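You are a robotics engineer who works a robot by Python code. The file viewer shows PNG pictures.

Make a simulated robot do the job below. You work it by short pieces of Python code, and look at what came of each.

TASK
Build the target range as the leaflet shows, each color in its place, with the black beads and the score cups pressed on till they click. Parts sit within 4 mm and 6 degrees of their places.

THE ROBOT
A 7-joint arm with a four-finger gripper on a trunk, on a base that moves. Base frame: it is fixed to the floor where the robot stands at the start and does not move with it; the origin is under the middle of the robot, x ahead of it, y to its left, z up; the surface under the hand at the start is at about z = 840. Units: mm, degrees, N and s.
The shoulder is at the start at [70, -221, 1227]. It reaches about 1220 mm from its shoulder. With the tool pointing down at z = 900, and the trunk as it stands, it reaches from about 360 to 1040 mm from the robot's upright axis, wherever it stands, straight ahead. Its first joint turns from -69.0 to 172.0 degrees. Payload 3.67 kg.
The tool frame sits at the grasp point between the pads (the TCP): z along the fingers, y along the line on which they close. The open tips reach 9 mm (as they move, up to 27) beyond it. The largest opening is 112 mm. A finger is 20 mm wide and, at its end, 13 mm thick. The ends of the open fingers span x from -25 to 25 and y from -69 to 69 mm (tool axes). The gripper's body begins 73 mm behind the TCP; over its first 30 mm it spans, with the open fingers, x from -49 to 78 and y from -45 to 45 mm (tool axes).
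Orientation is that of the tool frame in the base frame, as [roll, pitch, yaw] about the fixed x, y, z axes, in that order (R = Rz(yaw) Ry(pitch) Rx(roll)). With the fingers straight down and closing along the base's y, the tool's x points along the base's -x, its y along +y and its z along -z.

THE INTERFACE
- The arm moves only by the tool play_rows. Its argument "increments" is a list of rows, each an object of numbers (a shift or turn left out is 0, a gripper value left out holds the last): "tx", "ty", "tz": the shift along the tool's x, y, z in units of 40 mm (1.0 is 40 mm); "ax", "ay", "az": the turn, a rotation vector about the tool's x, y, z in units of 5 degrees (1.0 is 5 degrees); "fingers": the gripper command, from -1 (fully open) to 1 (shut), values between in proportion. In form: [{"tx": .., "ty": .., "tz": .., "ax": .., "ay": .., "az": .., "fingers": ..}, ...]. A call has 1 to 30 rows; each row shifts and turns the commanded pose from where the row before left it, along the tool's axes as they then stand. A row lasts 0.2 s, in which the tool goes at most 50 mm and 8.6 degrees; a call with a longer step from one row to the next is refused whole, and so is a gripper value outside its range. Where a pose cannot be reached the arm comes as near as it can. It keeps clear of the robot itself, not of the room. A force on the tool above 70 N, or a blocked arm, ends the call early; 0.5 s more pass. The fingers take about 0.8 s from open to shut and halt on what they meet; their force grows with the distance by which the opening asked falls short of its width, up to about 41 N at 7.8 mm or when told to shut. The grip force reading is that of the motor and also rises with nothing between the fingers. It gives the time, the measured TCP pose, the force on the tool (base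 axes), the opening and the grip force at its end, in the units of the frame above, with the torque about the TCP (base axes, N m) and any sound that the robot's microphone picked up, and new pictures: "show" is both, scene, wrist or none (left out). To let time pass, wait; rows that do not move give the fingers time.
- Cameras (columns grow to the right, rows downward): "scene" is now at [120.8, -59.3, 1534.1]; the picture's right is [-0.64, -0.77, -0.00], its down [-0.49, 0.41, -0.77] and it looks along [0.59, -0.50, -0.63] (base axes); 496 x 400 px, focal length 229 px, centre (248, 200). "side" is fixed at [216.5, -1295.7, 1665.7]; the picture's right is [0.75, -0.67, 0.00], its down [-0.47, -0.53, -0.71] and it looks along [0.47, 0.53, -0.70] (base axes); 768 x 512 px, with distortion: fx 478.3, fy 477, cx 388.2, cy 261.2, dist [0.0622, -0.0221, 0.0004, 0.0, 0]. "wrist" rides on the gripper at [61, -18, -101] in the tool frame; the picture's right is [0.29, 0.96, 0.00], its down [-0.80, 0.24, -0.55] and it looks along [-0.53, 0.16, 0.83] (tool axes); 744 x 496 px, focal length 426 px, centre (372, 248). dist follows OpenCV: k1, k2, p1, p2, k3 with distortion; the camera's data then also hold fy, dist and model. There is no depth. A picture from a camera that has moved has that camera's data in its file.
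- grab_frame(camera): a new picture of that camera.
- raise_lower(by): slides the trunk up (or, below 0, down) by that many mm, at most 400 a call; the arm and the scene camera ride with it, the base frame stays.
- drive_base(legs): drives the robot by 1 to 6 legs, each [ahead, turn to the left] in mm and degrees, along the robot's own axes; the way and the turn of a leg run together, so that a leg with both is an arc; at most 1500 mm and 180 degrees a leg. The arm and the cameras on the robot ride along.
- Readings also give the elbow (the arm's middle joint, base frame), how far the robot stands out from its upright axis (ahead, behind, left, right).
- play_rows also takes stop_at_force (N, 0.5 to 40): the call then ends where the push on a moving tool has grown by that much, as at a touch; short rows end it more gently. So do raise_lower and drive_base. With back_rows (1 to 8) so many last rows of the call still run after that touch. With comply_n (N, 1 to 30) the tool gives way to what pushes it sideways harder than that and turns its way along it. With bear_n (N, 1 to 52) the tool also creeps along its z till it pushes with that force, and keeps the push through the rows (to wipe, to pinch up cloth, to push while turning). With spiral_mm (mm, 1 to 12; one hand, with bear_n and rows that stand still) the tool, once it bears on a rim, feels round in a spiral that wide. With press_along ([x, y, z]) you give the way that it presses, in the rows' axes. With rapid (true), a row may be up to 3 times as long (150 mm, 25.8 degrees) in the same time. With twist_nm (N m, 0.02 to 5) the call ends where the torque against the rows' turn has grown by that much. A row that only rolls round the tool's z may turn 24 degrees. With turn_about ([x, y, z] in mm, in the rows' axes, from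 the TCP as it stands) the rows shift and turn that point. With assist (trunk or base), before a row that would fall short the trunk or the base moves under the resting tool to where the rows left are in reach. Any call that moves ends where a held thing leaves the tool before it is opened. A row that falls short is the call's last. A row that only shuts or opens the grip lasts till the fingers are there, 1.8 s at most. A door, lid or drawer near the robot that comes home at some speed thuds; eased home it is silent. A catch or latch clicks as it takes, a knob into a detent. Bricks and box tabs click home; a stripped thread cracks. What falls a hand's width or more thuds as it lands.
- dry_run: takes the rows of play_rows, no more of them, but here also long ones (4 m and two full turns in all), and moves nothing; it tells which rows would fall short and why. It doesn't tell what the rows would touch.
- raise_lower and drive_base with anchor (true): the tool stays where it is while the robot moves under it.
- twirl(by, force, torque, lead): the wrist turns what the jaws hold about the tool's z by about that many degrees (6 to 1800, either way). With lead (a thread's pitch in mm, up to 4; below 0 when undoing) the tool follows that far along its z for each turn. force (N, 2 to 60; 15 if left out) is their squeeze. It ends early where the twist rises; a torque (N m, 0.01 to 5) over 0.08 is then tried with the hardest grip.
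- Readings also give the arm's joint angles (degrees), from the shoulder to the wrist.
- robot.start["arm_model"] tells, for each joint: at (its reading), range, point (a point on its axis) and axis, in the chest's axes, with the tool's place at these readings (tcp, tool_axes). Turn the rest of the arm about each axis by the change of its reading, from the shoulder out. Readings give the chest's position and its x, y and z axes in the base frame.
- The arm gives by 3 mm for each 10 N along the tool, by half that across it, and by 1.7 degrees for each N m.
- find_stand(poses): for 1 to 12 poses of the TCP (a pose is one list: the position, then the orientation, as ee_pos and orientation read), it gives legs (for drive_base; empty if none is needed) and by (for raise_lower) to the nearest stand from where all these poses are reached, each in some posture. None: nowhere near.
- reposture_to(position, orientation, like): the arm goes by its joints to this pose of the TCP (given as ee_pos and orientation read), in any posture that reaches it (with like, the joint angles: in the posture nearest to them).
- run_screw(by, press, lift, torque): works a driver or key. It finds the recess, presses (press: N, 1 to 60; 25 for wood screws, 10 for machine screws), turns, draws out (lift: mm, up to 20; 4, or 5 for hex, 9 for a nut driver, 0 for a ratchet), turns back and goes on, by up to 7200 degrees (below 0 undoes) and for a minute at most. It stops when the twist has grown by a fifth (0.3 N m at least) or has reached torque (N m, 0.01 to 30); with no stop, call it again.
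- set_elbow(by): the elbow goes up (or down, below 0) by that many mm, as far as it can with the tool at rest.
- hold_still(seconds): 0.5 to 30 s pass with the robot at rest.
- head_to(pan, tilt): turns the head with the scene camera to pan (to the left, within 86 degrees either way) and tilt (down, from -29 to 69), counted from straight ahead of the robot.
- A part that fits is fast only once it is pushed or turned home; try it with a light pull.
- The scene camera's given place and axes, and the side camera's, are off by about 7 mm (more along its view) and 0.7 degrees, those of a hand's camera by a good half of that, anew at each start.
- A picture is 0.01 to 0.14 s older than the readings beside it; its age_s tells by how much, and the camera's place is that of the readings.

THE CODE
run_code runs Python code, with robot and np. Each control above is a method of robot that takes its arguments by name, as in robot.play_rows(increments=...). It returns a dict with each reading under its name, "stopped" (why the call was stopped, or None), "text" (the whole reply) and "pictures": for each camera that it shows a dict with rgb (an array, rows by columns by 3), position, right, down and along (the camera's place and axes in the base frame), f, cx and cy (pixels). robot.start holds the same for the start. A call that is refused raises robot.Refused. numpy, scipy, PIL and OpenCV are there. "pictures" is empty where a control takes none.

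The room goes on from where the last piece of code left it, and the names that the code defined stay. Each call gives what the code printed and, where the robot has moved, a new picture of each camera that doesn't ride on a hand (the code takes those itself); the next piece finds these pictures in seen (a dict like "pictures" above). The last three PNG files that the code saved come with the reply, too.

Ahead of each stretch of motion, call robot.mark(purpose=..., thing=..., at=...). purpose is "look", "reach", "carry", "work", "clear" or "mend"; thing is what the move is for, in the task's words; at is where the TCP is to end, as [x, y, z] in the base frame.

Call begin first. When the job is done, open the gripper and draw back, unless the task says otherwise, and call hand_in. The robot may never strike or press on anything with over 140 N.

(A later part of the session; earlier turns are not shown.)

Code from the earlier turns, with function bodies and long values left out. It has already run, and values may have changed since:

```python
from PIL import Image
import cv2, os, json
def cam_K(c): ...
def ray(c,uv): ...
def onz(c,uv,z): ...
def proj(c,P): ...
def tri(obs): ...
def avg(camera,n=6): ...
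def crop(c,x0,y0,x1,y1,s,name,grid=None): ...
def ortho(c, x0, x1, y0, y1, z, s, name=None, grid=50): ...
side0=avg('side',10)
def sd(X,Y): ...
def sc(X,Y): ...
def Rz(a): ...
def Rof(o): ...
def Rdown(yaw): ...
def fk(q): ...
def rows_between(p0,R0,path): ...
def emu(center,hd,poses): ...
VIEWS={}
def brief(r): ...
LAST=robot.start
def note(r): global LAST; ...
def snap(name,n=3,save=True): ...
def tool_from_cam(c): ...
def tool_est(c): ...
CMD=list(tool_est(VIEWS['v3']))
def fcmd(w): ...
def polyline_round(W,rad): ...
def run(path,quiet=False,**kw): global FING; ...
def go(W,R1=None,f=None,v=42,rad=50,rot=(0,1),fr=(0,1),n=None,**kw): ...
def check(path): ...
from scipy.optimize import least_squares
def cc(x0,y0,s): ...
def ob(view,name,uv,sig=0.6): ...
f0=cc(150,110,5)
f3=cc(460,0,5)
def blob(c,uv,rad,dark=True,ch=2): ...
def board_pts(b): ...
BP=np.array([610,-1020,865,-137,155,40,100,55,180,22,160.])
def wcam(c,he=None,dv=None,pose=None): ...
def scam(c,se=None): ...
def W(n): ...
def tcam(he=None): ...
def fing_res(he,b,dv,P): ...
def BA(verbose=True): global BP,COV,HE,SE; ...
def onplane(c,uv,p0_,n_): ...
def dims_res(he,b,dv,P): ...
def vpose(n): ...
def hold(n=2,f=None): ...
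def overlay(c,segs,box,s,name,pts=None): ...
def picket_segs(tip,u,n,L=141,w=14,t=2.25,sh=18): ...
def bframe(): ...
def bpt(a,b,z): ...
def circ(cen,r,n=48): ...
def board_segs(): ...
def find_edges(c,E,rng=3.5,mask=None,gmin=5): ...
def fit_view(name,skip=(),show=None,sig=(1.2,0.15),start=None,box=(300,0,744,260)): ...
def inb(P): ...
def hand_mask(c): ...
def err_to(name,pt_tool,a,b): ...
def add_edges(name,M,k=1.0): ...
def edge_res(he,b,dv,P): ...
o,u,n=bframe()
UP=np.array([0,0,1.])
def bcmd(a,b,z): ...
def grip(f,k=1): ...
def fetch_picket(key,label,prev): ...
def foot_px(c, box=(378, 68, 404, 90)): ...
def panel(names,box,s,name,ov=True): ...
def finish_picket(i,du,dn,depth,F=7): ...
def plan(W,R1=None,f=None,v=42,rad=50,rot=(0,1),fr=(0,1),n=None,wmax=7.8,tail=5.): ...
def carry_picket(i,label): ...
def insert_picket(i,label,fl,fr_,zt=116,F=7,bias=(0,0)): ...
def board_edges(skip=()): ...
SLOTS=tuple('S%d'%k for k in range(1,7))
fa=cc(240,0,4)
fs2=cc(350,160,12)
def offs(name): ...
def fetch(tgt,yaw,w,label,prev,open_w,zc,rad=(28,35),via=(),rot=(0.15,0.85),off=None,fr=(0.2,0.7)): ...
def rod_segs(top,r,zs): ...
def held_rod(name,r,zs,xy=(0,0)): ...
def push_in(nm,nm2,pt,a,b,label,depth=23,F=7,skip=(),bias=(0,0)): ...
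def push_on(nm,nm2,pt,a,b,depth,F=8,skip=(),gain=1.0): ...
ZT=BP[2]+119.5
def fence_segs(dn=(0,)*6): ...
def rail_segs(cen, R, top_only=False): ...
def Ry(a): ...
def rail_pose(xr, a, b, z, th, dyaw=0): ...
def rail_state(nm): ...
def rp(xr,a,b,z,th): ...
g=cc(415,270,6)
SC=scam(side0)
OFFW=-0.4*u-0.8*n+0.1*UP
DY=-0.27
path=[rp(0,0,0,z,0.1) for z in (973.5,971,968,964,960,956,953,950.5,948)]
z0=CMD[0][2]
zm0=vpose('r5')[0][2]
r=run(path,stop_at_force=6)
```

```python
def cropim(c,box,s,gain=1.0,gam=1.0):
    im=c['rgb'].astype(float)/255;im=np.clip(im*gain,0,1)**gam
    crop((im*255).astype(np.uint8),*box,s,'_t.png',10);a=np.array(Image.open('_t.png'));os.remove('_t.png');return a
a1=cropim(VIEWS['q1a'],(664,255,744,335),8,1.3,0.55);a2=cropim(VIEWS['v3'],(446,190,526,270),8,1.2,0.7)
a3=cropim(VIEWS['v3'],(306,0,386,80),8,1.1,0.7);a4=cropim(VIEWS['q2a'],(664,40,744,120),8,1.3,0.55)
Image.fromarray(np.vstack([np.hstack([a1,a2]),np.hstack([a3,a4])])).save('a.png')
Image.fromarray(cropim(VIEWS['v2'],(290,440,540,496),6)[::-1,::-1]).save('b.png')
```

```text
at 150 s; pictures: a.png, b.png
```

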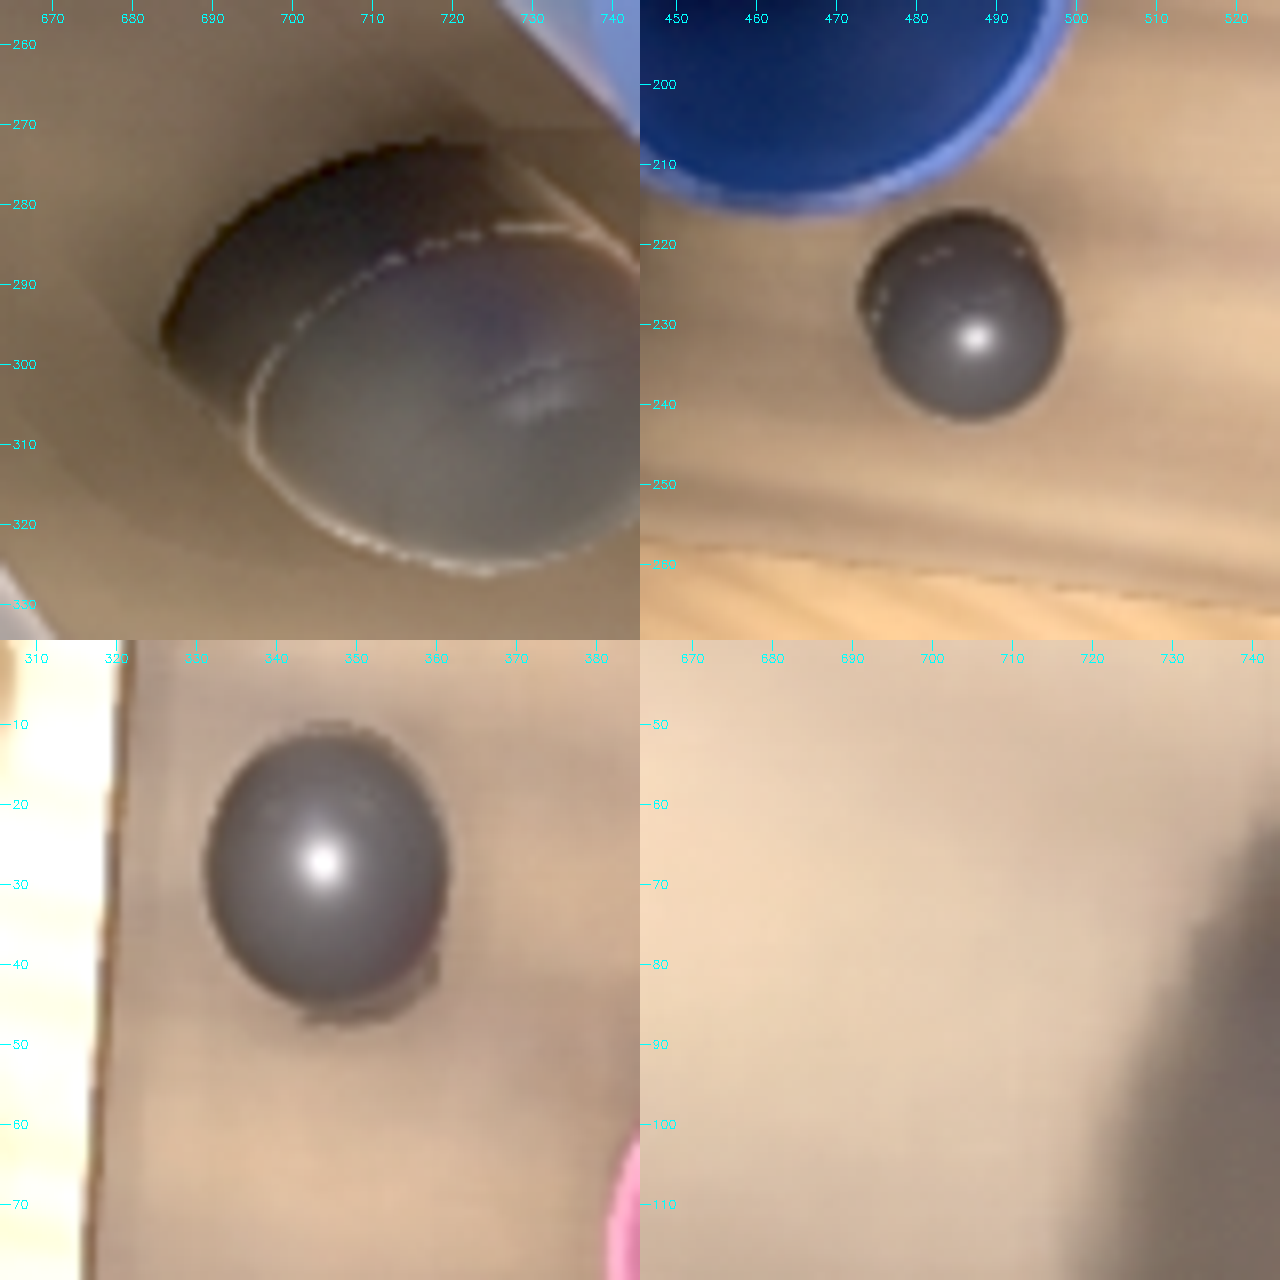

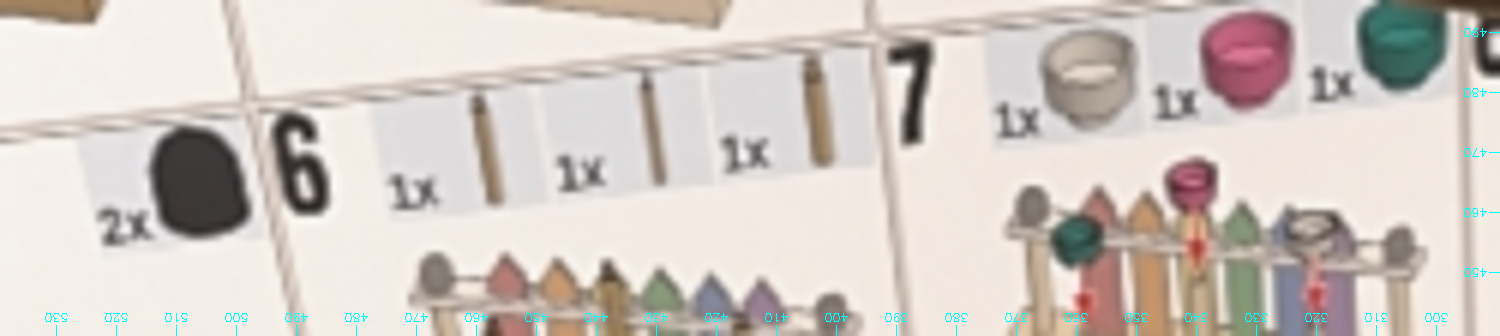

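```python
def fit_circle_z(c,uv,z):
    P=onz(c,uv,z)[:,:2];A=np.c_[2*P,np.ones(len(P))];s_=np.linalg.lstsq(A,(P**2).sum(1),rcond=None)[0]
    return s_[:2],np.sqrt(s_[2]+s_[:2]@s_[:2])
g=cc(664,255,8);c=W('q1a')
base=[g(162,335),g(185,265),g(250,200),g(340,155),g(430,140),g(487,150)]
top=[g(250,420),g(262,370),g(300,322),g(392,260),g(500,228),g(590,232),g(275,480),g(340,530)]
print('base',fit_circle_z(c,base,844.5))
for z in (852,854,856,858): print(z,fit_circle_z(c,top,z))
g=cc(446,190,8);c=W('v3');print('v3 base',fit_circle_z(c,[g(218,300),g(240,248),g(325,208),g(390,240)],844.5))
print('bead1',onz(c,[(346.3,27.7)],856),onz(c,[(331,27.7),(361.6,28),(346.5,11),(346.3,44.7)],856))
print('bead2',onz(c,[(486.4,230.5)],857))
f3b=f3
print('red cup rim',fit_circle_z(c,[f3(455,985),f3(795,895),f3(660,790),f3(590,1088),f3(520,855),f3(735,1020)],899))
for z in (895,899,903): print(z,'v3',fit_circle_z(c,[f3(455,985),f3(795,895),f3(660,790),f3(590,1088),f3(520,855),f3(735,1020)],z),'v5',fit_circle_z(W('v5'),[(54,20),(75,83),(160,141),(215,115),(233,60),(222,0)],z))
print('blue',fit_circle_z(c,[(433,188),(466,160.5),(501,183),(466,216.5)],899))
print('yellow v4',fit_circle_z(W('v4'),[(67,112),(108,77),(169,132),(130,176)],899),'v0',fit_circle_z(W('v0'),[f0(267,1060),f0(390,982),f0(540,1095),f0(420,1177)],899))
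print('white',onz(scam(side0),[fs2(231,920)],871.5),'pink',fit_circle_z(c,[fa(568,305),fa(676,187),fa(780,297),fa(672,416)],871.5))
print('teal',fit_circle_z(c,[fa(603,925),fa(690,860),fa(772,930),fa(686,1006)],871.5))
```

```text
base (array([ 999.98461047, -426.60345019]), np.float64(11.810551983926203))
852 (array([1001.34085689, -422.89813145]), np.float64(13.067611260304478))
854 (array([1000.29734845, -425.46630473]), np.float64(12.915736569704121))
856 (array([ 999.25384002, -428.03447801]), np.float64(12.763861879037782))
858 (array([ 998.21033158, -430.60265129]), np.float64(12.611987188432302))
v3 base (array([ 999.73836428, -428.88345833]), np.float64(11.664640661684016))
bead1 [[ 838.02285385 -589.74891695  856.        ]] [[ 839.7385028  -601.36106173  856.        ]
 [ 836.51099038 -578.10768476  856.        ]
 [ 826.83182479 -590.87186981  856.        ]
 [ 849.84894451 -588.4022417   856.        ]]
bead2 [[ 998.19967902 -430.04874941  857.        ]]
red cup rim (array([ 923.33795531, -378.12040841]), np.float64(27.213388253379208))
895 v3 (array([ 924.93646996, -375.65300097]), np.float64(27.550814210856576)) v5 (array([ 924.44851213, -379.99503339]), np.float64(29.397967888138094))
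899 v3 (array([ 923.33795531, -378.12040841]), np.float64(27.213388253379208)) v5 (array([ 922.8031911 , -381.17978586]), np.float64(28.632500130856673))
903 v3 (array([ 921.73944067, -380.58781585]), np.float64(26.875962295876178)) v5 (array([ 921.15787006, -382.36453834]), np.float64(27.867032373531952))
blue (array([ 938.16887857, -475.10128834]), np.float64(27.143745172948705))
yellow v4 (array([ 975.90558721, -302.02046322]), np.float64(27.147255188798038)) v0 (array([ 975.8837601 , -302.85566976]), np.float64(27.87396686898864))
white [[ 773.55049839 -602.96148156  871.5       ]] pink (array([ 862.59221273, -537.79707408]), np.float64(20.86089345230204))
teal (array([1003.8195444 , -506.84494469]), np.float64(20.656528258205604))
at 150 s; pictures: none, as the robot has not moved
```

```python
OFFT=np.array([-0.4,1.2,0.5])
fetch([999.5,-428.3,880],180,36,'black bead','rail',42,(1045,985),via=[(800,-740,1045)],rad=(25,50))
c=snap('b2a');print(offs('b2a'))
def bead_segs(xy,z0=844.5): return [circ([xy[0],xy[1],z0+h],r) for h,r in ((0,11.5),(11,11.5),(19,8),(22.5,0.5))]
overlay(W('b2a'),bead_segs((999.5,-428.3)),(300,100,500,300),6,'a.png')
```

```text
24 every row is in reach
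{'time': 156.1, 'ee_pos': [997.5, -427.2, 877.9], 'orientation': [179.9, 0.2, -179.8], 'force': [0.0, -0.6, -0.1], 'moment': [0.0, 0.02, 0.0], 'grip_width': 36.2, 'gripper_force': 0.1, 'joint angles': [123.5, -13.2, 1.8, 88.6, 10.3, -34.4, -5.1]} stopped: None
    ["joints allow a turn about the tool's z of: [50.0, -220.0]"]
   meas-cmd [-2.4  2.3 -1.6] [ 0.1 -0.2  0.2]
[-1.68798606  2.15394797 -2.01347481]
at 156 s; pictures: scene, side, b2a.png, a.png
```

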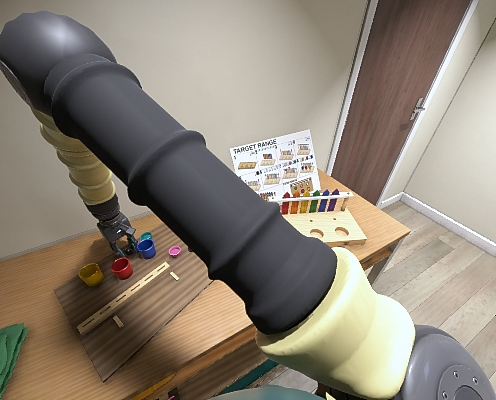

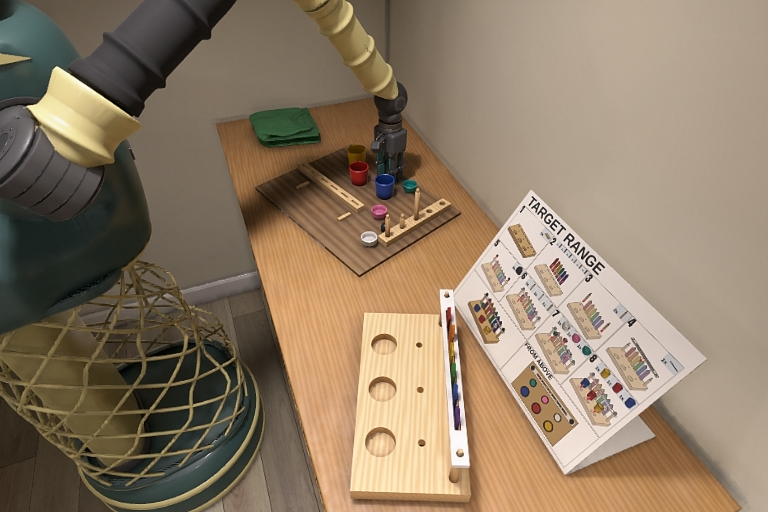

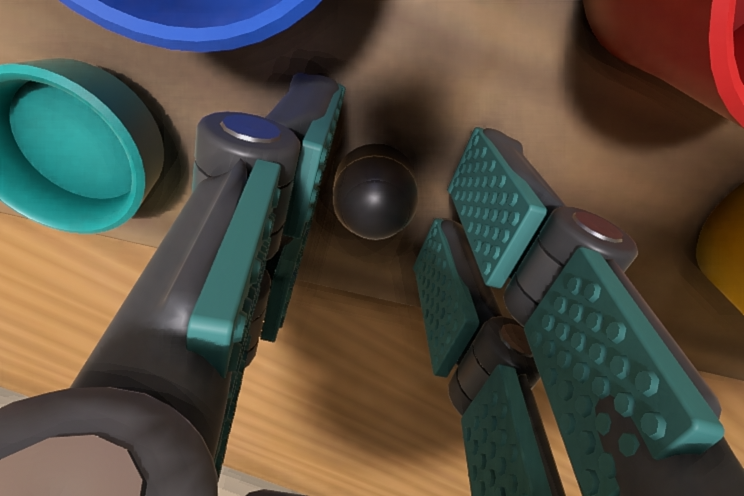

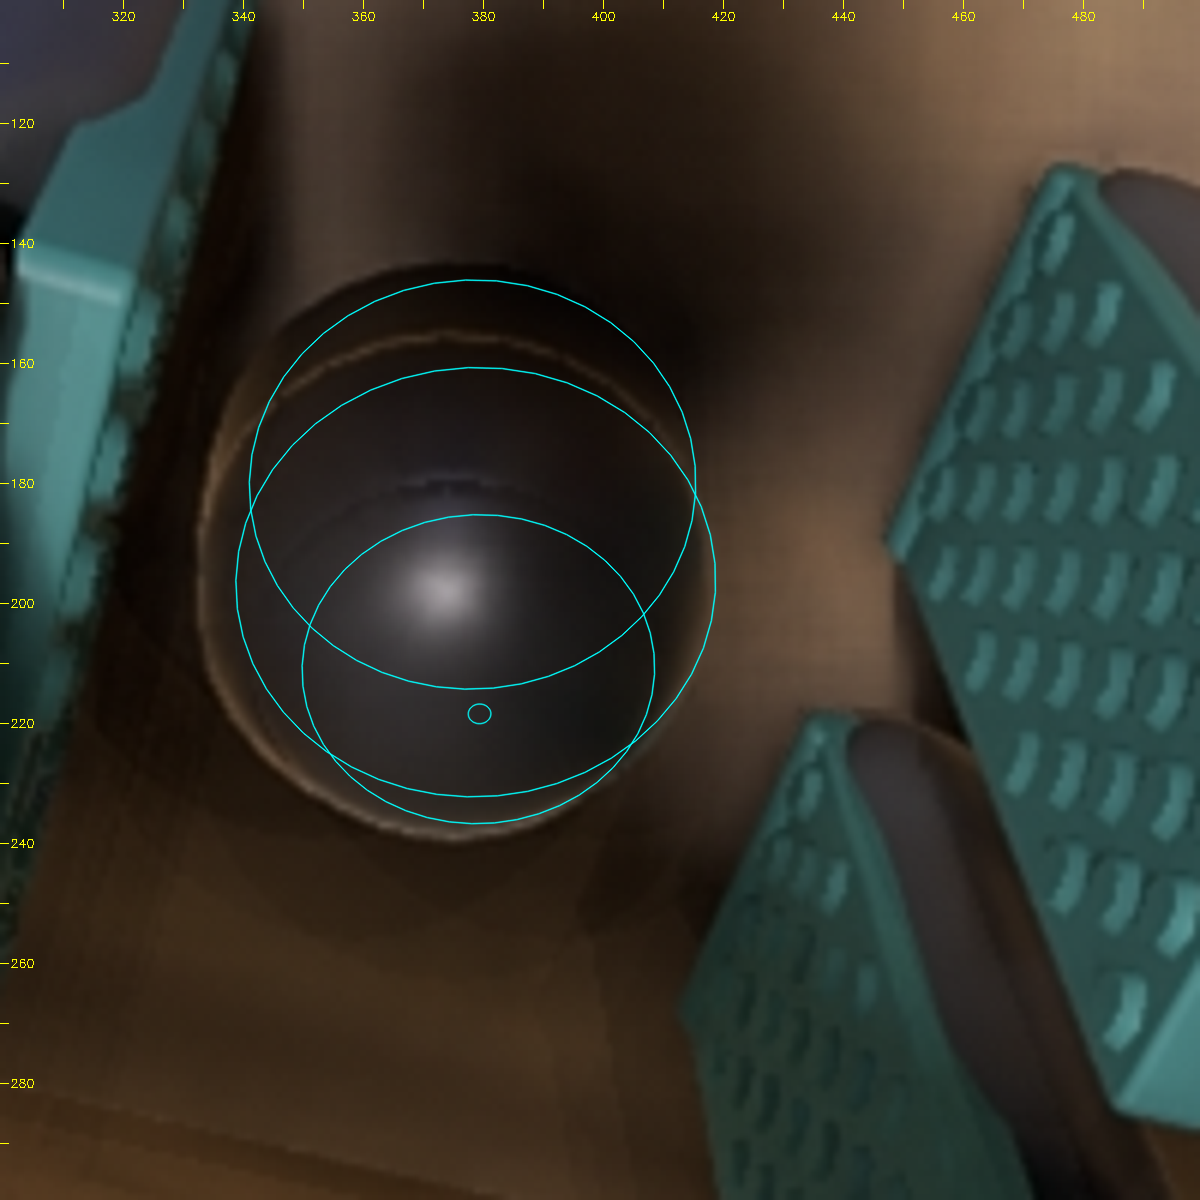

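```python
g=cc(300,100,6);c=W('b2a')
top=[g(283,395),g(360,352),g(445,335),g(560,360),g(650,420),g(215,480)]
for z in (852.5,854.5,856.5): print(z,fit_circle_z(c,top,z))
print('base',fit_circle_z(c,[g(275,330),g(350,283),g(450,262),g(560,280)],844.5))
def sphere_fit(c,uv,z):
    p,v=ray(c,uv)
    f=lambda x:np.linalg.norm(np.cross(np.array([x[0],x[1],z])-p,v),axis=1)-x[2]
    return least_squares(f,np.r_[onz(c,[np.mean(uv,0)],z)[0,:2],11]).x
sil=[g(197,570),g(235,715),g(330,803),g(455,841),g(590,803),g(680,705),g(710,570)]
S_=sphere_fit(c,sil,855);print(S_)
pt=vpose('b2a')[0];print(pt)
d=np.array([S_[0]-pt[0],S_[1]-pt[1],874.6-pt[2]]);print(d)
robot.mark(purpose='reach',thing='black bead',at=(pt+d).round(1).tolist())
run([(CMD[0]+d*.7,CMD[1],fcmd(32)),(CMD[0]+d,CMD[1],fcmd(29))],quiet=True)
grip(1.0);brief(LAST);c=snap('b2g')
```

```text
852.5 (array([1000.55081095, -429.1532595 ]), np.float64(12.511793227391658))
854.5 (array([ 999.57722858, -429.4688342 ]), np.float64(12.289496687688548))
856.5 (array([ 998.6036462 , -429.78440891]), np.float64(12.067200147987856))
base (array([1000.86679182, -428.65779525]), np.float64(13.602344874667127))
[ 999.58170262 -429.30274142   12.28584332]
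[ 998.21201394 -427.34605203  877.48652519]
[ 1.36968868 -1.95668939 -2.88652519]
{'time': 157.3, 'ee_pos': [998.9, -430.7, 876.6], 'orientation': [180.0, 0.1, -179.9], 'force': [-0.2, 0.8, 1.7], 'moment': [-0.03, 0.0, -0.03], 'grip_width': 22.6, 'gripper_force': 41.2, 'joint angles': [123.1, -13.1, 1.6, 88.1, 10.2, -34.7, -5.1]} stopped: None
    ['mean force: [-0.79, 0.56, 2.87]', "joints allow a turn about the tool's z of: [50.0, -220.0]"]
at 157 s; pictures: scene, side, b2g.png
```

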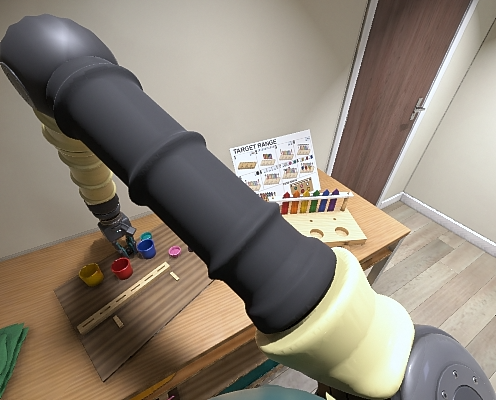

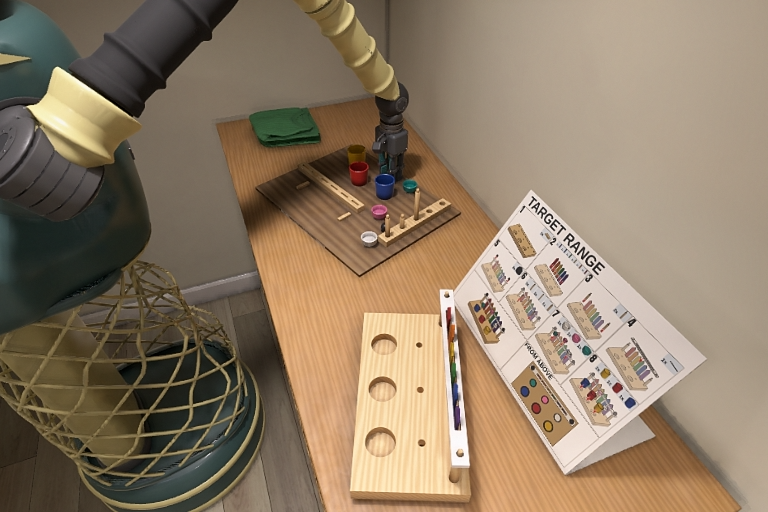

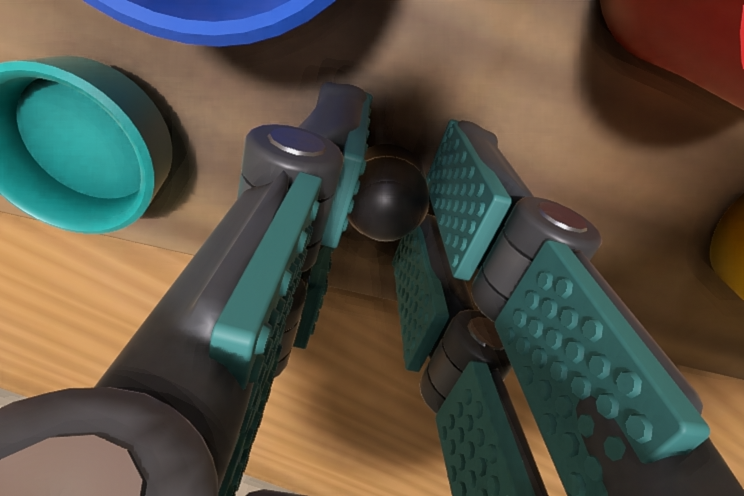

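```python
s=avg('side',12);SIDE_RAIL=s;SC=scam(s)
def pin_segs(a,b): return [circ(bpt(a,b,971),2.9),circ(bpt(a,b,970),3.9),circ(bpt(a,b,959.6),3.9)]
def railw(a=0,b=0,z=959.6):
    return [[bpt(a+x,b+y,z) for x,y in ((-171.5,-13),(171.5,-13),(171.5,13),(-171.5,13),(-171.5,-13))],circ(bpt(a-155,b,z),5),circ(bpt(a+155,b,z),5)]
ims=[]
for box in ((444,438,474,472),(432,280,462,314)):
    overlay(SC,pin_segs(155,0)+pin_segs(-155,0)+railw(),box,20,'_t.png');ims.append(np.array(Image.open('_t.png')))
    crop(SC,*box,20,'_t.png');ims.append(np.array(Image.open('_t.png')))
os.remove('_t.png');Image.fromarray(np.vstack([np.hstack(ims[:2]),np.hstack(ims[2:])])).save('a.png')
```

```text
at 157 s; pictures: a.png
```

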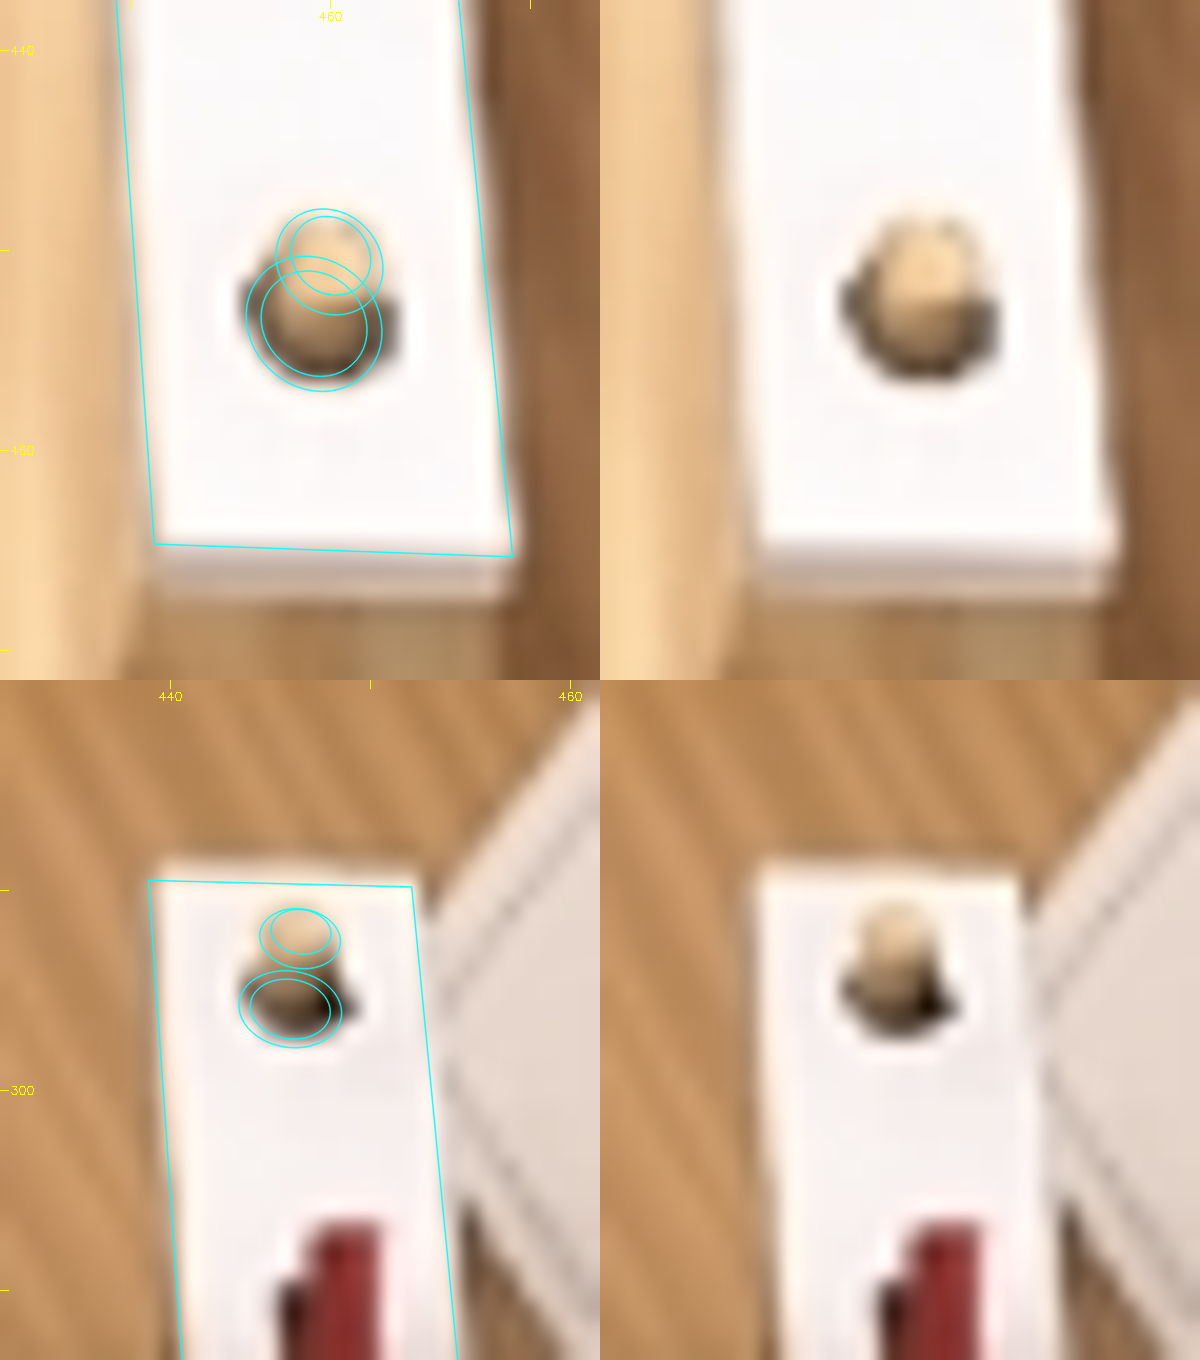

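```python
OFFB=np.array([-0.8,-1.3]);OFFZ=-0.8
p=CMD[0].copy();hov=bcmd(155,0,971+31.5+7)
pa=plan([p+[0,0,95],[800,-700,1050],hov+UP*42-u*10-n*5,hov],Rdown(BP[3]),None,rad=[45,100,30],rot=(0.15,0.8),v=46)
Q=np.array([q[0] for q in pa]);print(len(pa),check(pa));print(Q.round(0)[:9].tolist(),inb(Q).round(0)[-12:].tolist())
robot.mark(purpose='carry',thing='black bead',at=bpt(155,0,991).round(1).tolist())
run(pa);c=snap('b2b');M=fit_view('b2b',skip=SLOTS+('PL','PR'))
overlay(W('b2b'),held_rod('b2b',(12.2,12.2),(31.5,21.5))+pin_segs(155,0)+railw(),(300,80,500,300),6,'a.png')
print('tool in board',inb(vpose('b2b')[0]).round(2),'cmd',inb(CMD[0]).round(2),err_to('b2b',np.array([0,0,31.5]),155,0))
```

```text
26 every row is in reach
[[1001.0, -431.0, 884.0], [1001.0, -431.0, 907.0], [1000.0, -433.0, 945.0], [982.0, -457.0, 978.0], [956.0, -492.0, 989.0], [929.0, -528.0, 1000.0], [902.0, -564.0, 1010.0], [875.0, -599.0, 1021.0], [849.0, -635.0, 1031.0]] [[-181.0, -53.0, 1051.0], [-136.0, -46.0, 1051.0], [-91.0, -40.0, 1051.0], [-45.0, -33.0, 1051.0], [-0.0, -26.0, 1052.0], [45.0, -19.0, 1052.0], [90.0, -12.0, 1052.0], [129.0, -6.0, 1051.0], [149.0, -2.0, 1034.0], [154.0, 0.0, 1019.0], [155.0, 1.0, 1012.0], [156.0, 1.0, 1010.0]]
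{'time': 163.7, 'ee_pos': [502.8, -1142.4, 1009.0], 'orientation': [-179.9, 0.0, -133.1], 'force': [0.2, 0.3, 0.0], 'moment': [0.0, 0.01, 0.02], 'grip_width': 22.6, 'gripper_force': 40.9, 'joint angles': [158.2, 39.9, -50.3, 95.4, -8.2, -40.6, -109.5]} stopped: None
    ["joints allow a turn about the tool's z of: [330.0, -80.0]"]
   meas-cmd [ 0.7  0.4 -1.3] [-0.07 -0.07 -0.16]
b2b dv [-0.08  0.57  0.41  0.02  0.01  0.03] {np.str_('CL'): (24, 0.17, 0.16), np.str_('CR'): (7, -0.07, 0.38), np.str_('E0'): (22, -0.06, 0.14), np.str_('E1'): (18, 0.01, 0.12), np.str_('E2'): (30, 0.01, 0.19), np.str_('E3'): (4, 0.12, 0.16), np.str_('HL'): (24, 0.32, 0.13), np.str_('HM'): (24, 0.14, 0.1)}
tool in board [ 153.57    1.42 1009.37] cmd [ 155.8    1.3 1010.3] (array([ 1.45642514, -1.436302  ]), np.float64(105.08095102446066))
at 164 s; pictures: scene, side, b2b.png, a.png
```

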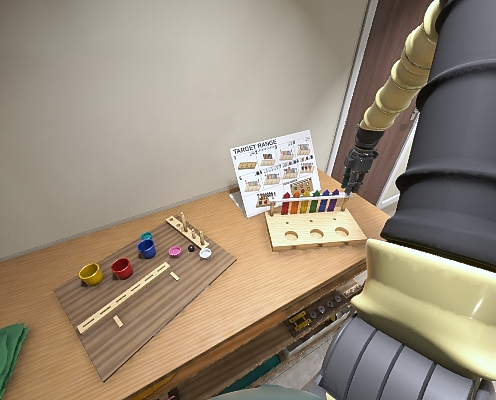

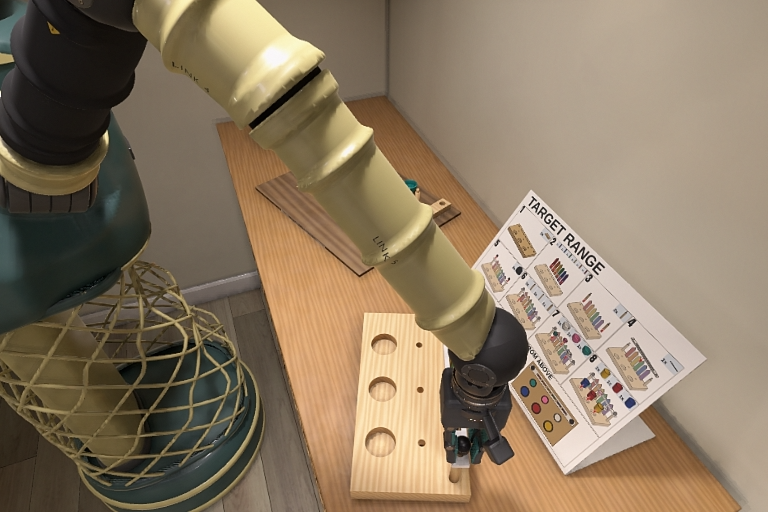

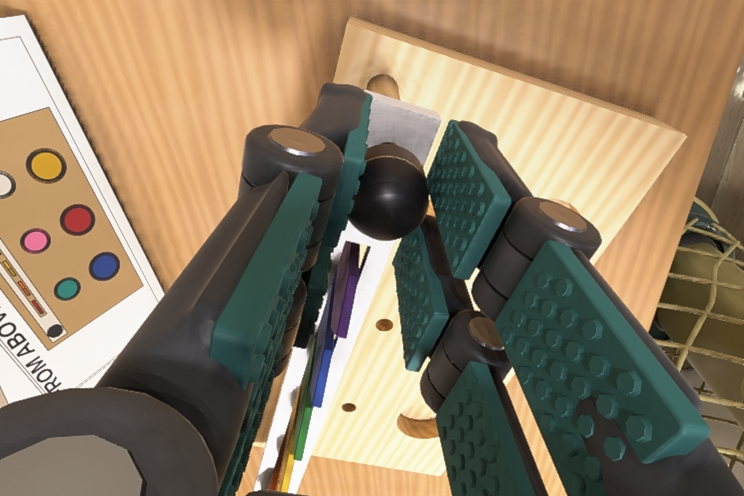

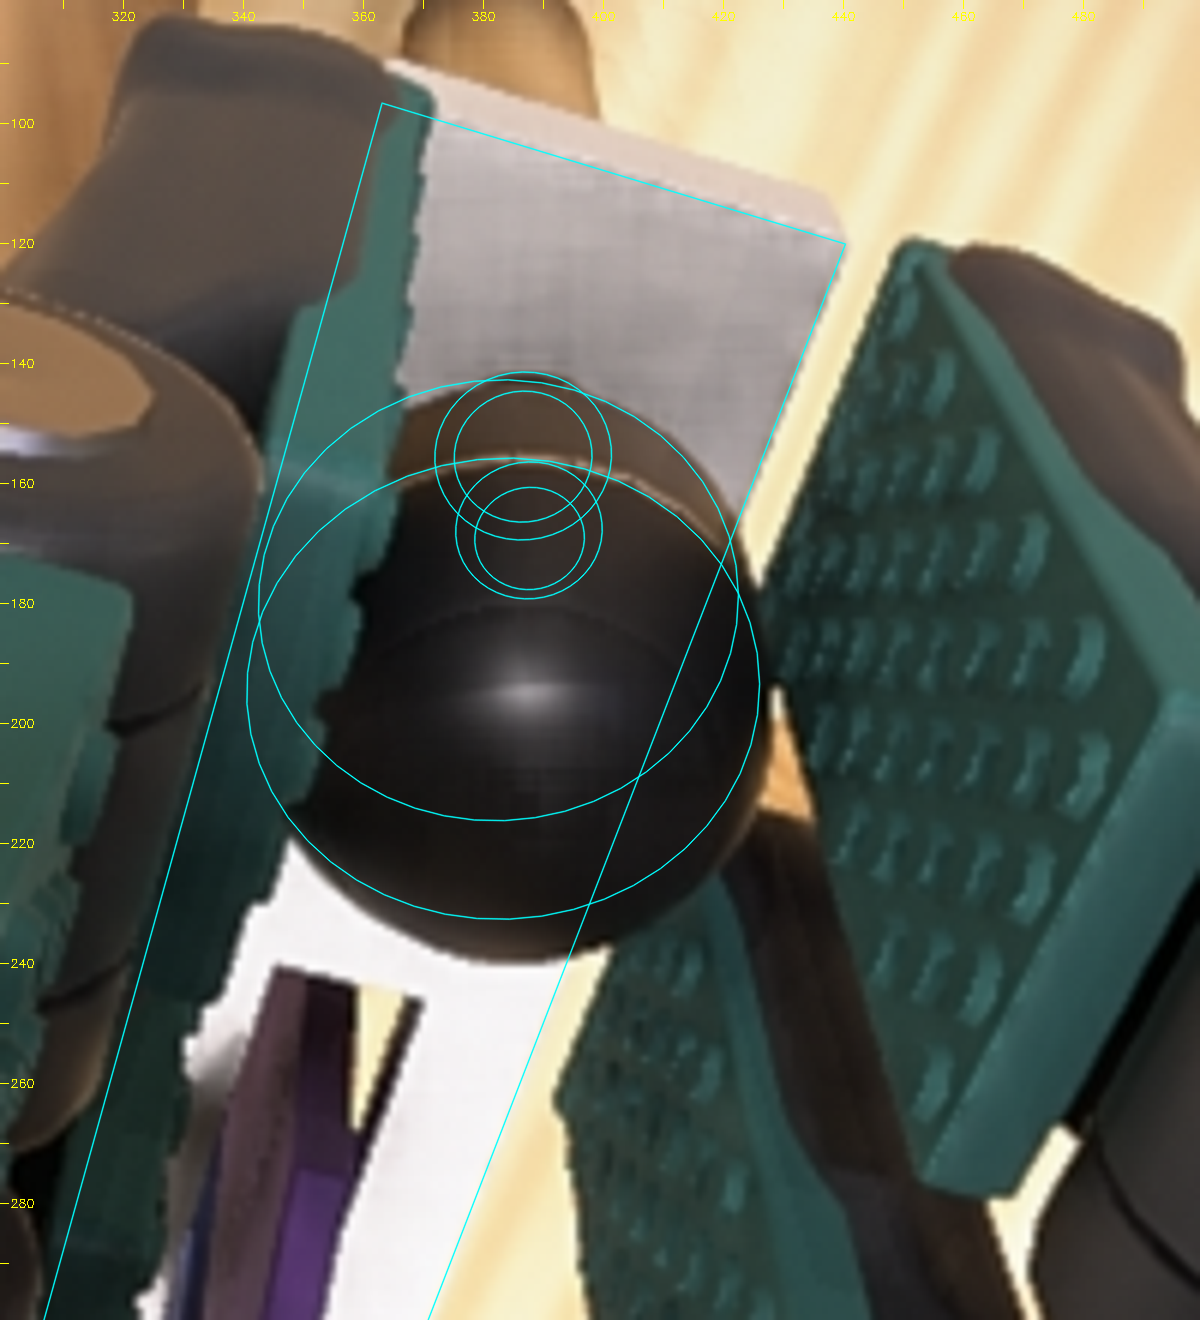

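```python
BEAD_T=np.array([0.2,0.6,31.5])
def lower_to(nm,nm2,pt,a,b,zs,F,skip=SLOTS+('PL','PR'),bias=(0,0),corr=True):
    # zs: heights that the point pt of the tool is to pass
    e,h=err_to(nm,np.array(pt,float),a,b);zp=h+BP[2];print('err',e.round(2),'z',round(zp,1));e=(e if corr else 0*e)+bias
    p=CMD[0]+e[0]*u+e[1]*n
    z0=CMD[0][2];zm0=vpose(nm)[0][2]
    r=run([(p+[0,0,z-zp],CMD[1],None) for z in zs],stop_at_force=F)
    c=snap(nm2);fit_view(nm2,skip=skip)
    if r['stopped']: CMD[0][2]=z0+(vpose(nm2)[0][2]-zm0)
    p_,R_=vpose(nm2);print('point in board',inb(p_+R_@np.array(pt,float)).round(2),'tool-cmd',(inb(p_)-inb(CMD[0])).round(2))
    return r
robot.mark(purpose='carry',thing='black bead',at=bpt(155,0,991).round(1).tolist())
r=lower_to('b2b','b2c',BEAD_T,155,0,(974.5,972.5,970.5,968,965,962,959.5,957),8)
```

```text
err [ 1.26 -0.84] z 977.9
{'time': 165.7, 'ee_pos': [501.1, -1144.8, 999.2], 'orientation': [-179.9, 0.1, -133.1], 'force': [-0.4, 0.5, 3.3], 'moment': [-0.03, -0.02, -0.06], 'grip_width': 22.6, 'gripper_force': 41.0, 'joint angles': [157.8, 40.7, -50.1, 95.3, -8.5, -39.9, -109.5]} stopped: stopped in row 7: the force on the tool changed by as much as was asked; the commanded pose now lies on the row's line, as far along as the tool got
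    ["joints allow a turn about the tool's z of: [330.0, -80.0]", "stopped in row 7: the force on the tool changed by as much as was asked; the commanded pose now lies on the row's line, as far along as the tool got"]
   meas-cmd [ 0.5 -1.6  9.8] [ 0.   -0.14 -0.16]
b2c dv [-0.04  0.67 -0.2   0.09  0.03  0.04] {np.str_('CL'): (26, 0.25, 0.31), np.str_('CR'): (1, -0.13, 0.0), np.str_('E0'): (22, -0.15, 0.09), np.str_('E1'): (18, 0.0, 0.14), np.str_('E2'): (31, 0.03, 0.28), np.str_('E3'): (4, -0.03, 0.07), np.str_('HL'): (24, 0.33, 0.12), np.str_('HM'): (24, 0.1, 0.09), np.str_('HR'): (2, 0.36, 0.47)}
point in board [156.84   0.48 967.68] tool-cmd [-0.34  0.59 -0.93]
at 166 s; pictures: scene, side, b2c.png
```

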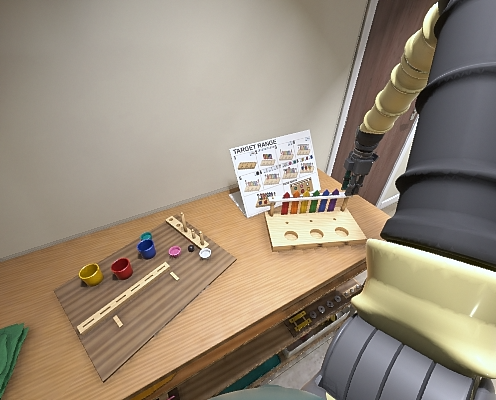

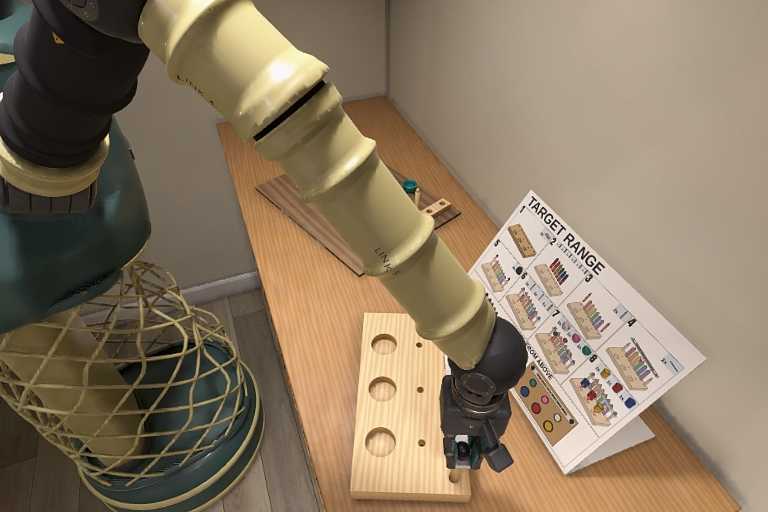

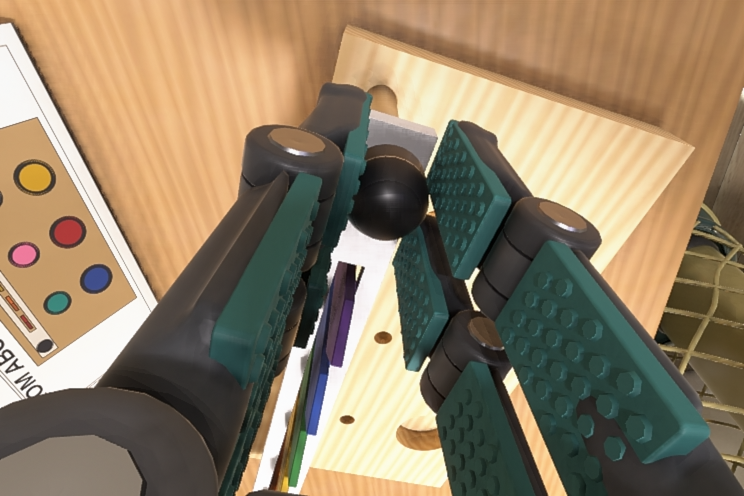

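```python
overlay(W('b2c'),held_rod('b2c',(12.2,12.2),(31.5,21.5),(0.2,0.6))+pin_segs(155,0)+railw(),(300,70,500,300),5,'a.png')
robot.mark(purpose='work',thing='black bead',at=bpt(155,0,991).round(1).tolist())
r=lower_to('b2c','b2d',BEAD_T,155.4,0,(967.7,966.5,964.5,962.5,960.5,958.5,956.5,954.5,952.5),22)
```

```text
err [-1.44 -0.48] z 967.7
{'time': 167.8, 'ee_pos': [501.4, -1142.0, 990.1], 'orientation': [-179.8, -0.3, -133.0], 'force': [-1.0, -0.8, 17.7], 'moment': [-0.12, 0.14, 0.0], 'grip_width': 22.6, 'gripper_force': 41.2, 'joint angles': [156.9, 41.1, -49.7, 95.5, -8.8, -38.7, -109.2]} stopped: None
    ["joints allow a turn about the tool's z of: [330.0, -80.0]"]
   meas-cmd [ 0.1 -0.2  5.2] [-0.36  0.06 -0.06]
b2d dv [-0.48  0.15  0.26  0.12  0.05 -0.04] {np.str_('CL'): (26, 0.17, 0.26), np.str_('CM'): (4, 0.41, 0.2), np.str_('E0'): (13, -0.09, 0.08), np.str_('E1'): (16, -0.02, 0.1), np.str_('E2'): (31, 0.03, 0.21), np.str_('E3'): (3, -0.07, 0.2), np.str_('HL'): (24, 0.3, 0.1), np.str_('HM'): (24, 0.09, 0.09)}
point in board [156.03  -0.41 958.24] tool-cmd [0.09 0.14 4.8 ]
at 168 s; pictures: scene, side, a.png, b2d.png
```

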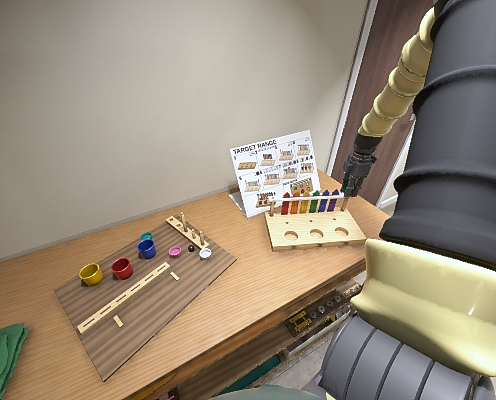

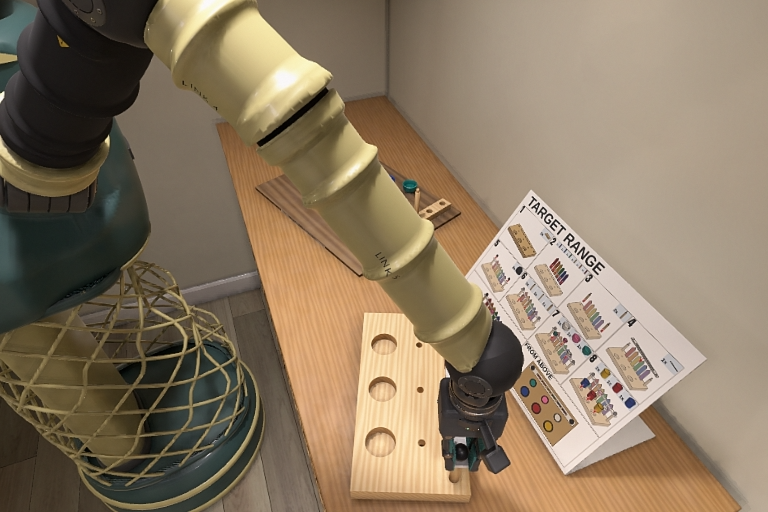

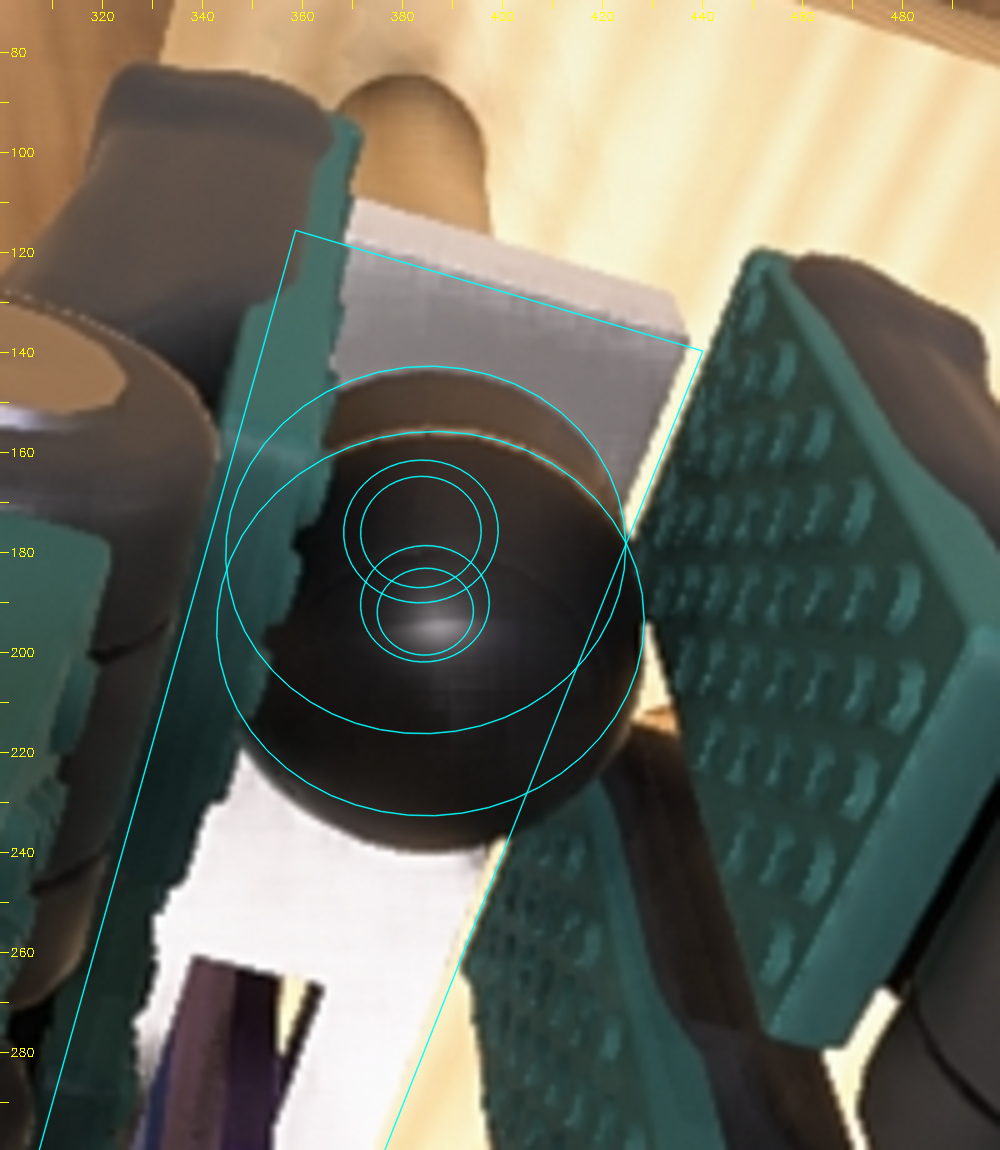

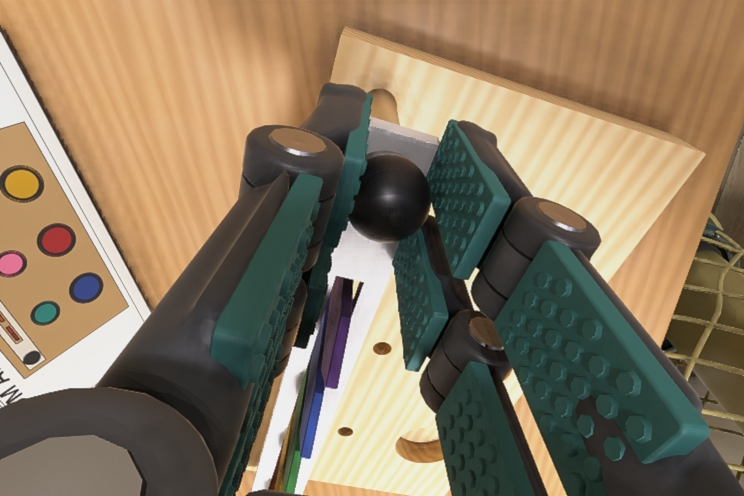

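```python
print(LAST['text'])
a1=cropim(VIEWS['b2c'],(335,105,445,255),7,1.1,0.5);a2=cropim(VIEWS['b2d'],(335,105,445,255),7,1.1,0.5)
Image.fromarray(np.hstack([a1,a2])).save('a.png')
s=avg('side',10);Image.fromarray(cropim(s,(435,420,490,490),16,1.1,0.6)).save('b.png')
sc_=avg('scene',10);Image.fromarray(cropim(sc_,(325,165,370,215),20,1.1,0.7)).save('c.png')
```

```text
time: 167.8
ee_pos: [501.4, -1142.0, 990.1]
orientation: [-179.8, -0.3, -133.0]
force: [-1.0, -0.8, 17.7]
moment: [-0.12, 0.14, 0.0]
grip_width: 22.6
gripper_force: 41.2
joint angles: [156.9, 41.1, -49.7, 95.5, -8.8, -38.7, -109.2]
elbow: [352.6, -847.0, 1561.3]
joints allow a turn about the tool's z of: [330.0, -80.0]
trunk travel left (down, up): [-675.0, 165.0]
robot x, y, heading: [204.1, -231.7, -8.4]
stands out: [494.0, 280.0, 300.0, 938.0]
chest position: [204.8, -232.0, 1227.4]
chest axes: [[0.9892, -0.1466, 0.0005], [0.1466, 0.9892, -0.0009], [-0.0004, 0.0009, 1.0]]
head pan, tilt: [-39.9, 39.3]
at 168 s; pictures: a.png, b.png, c.png
```

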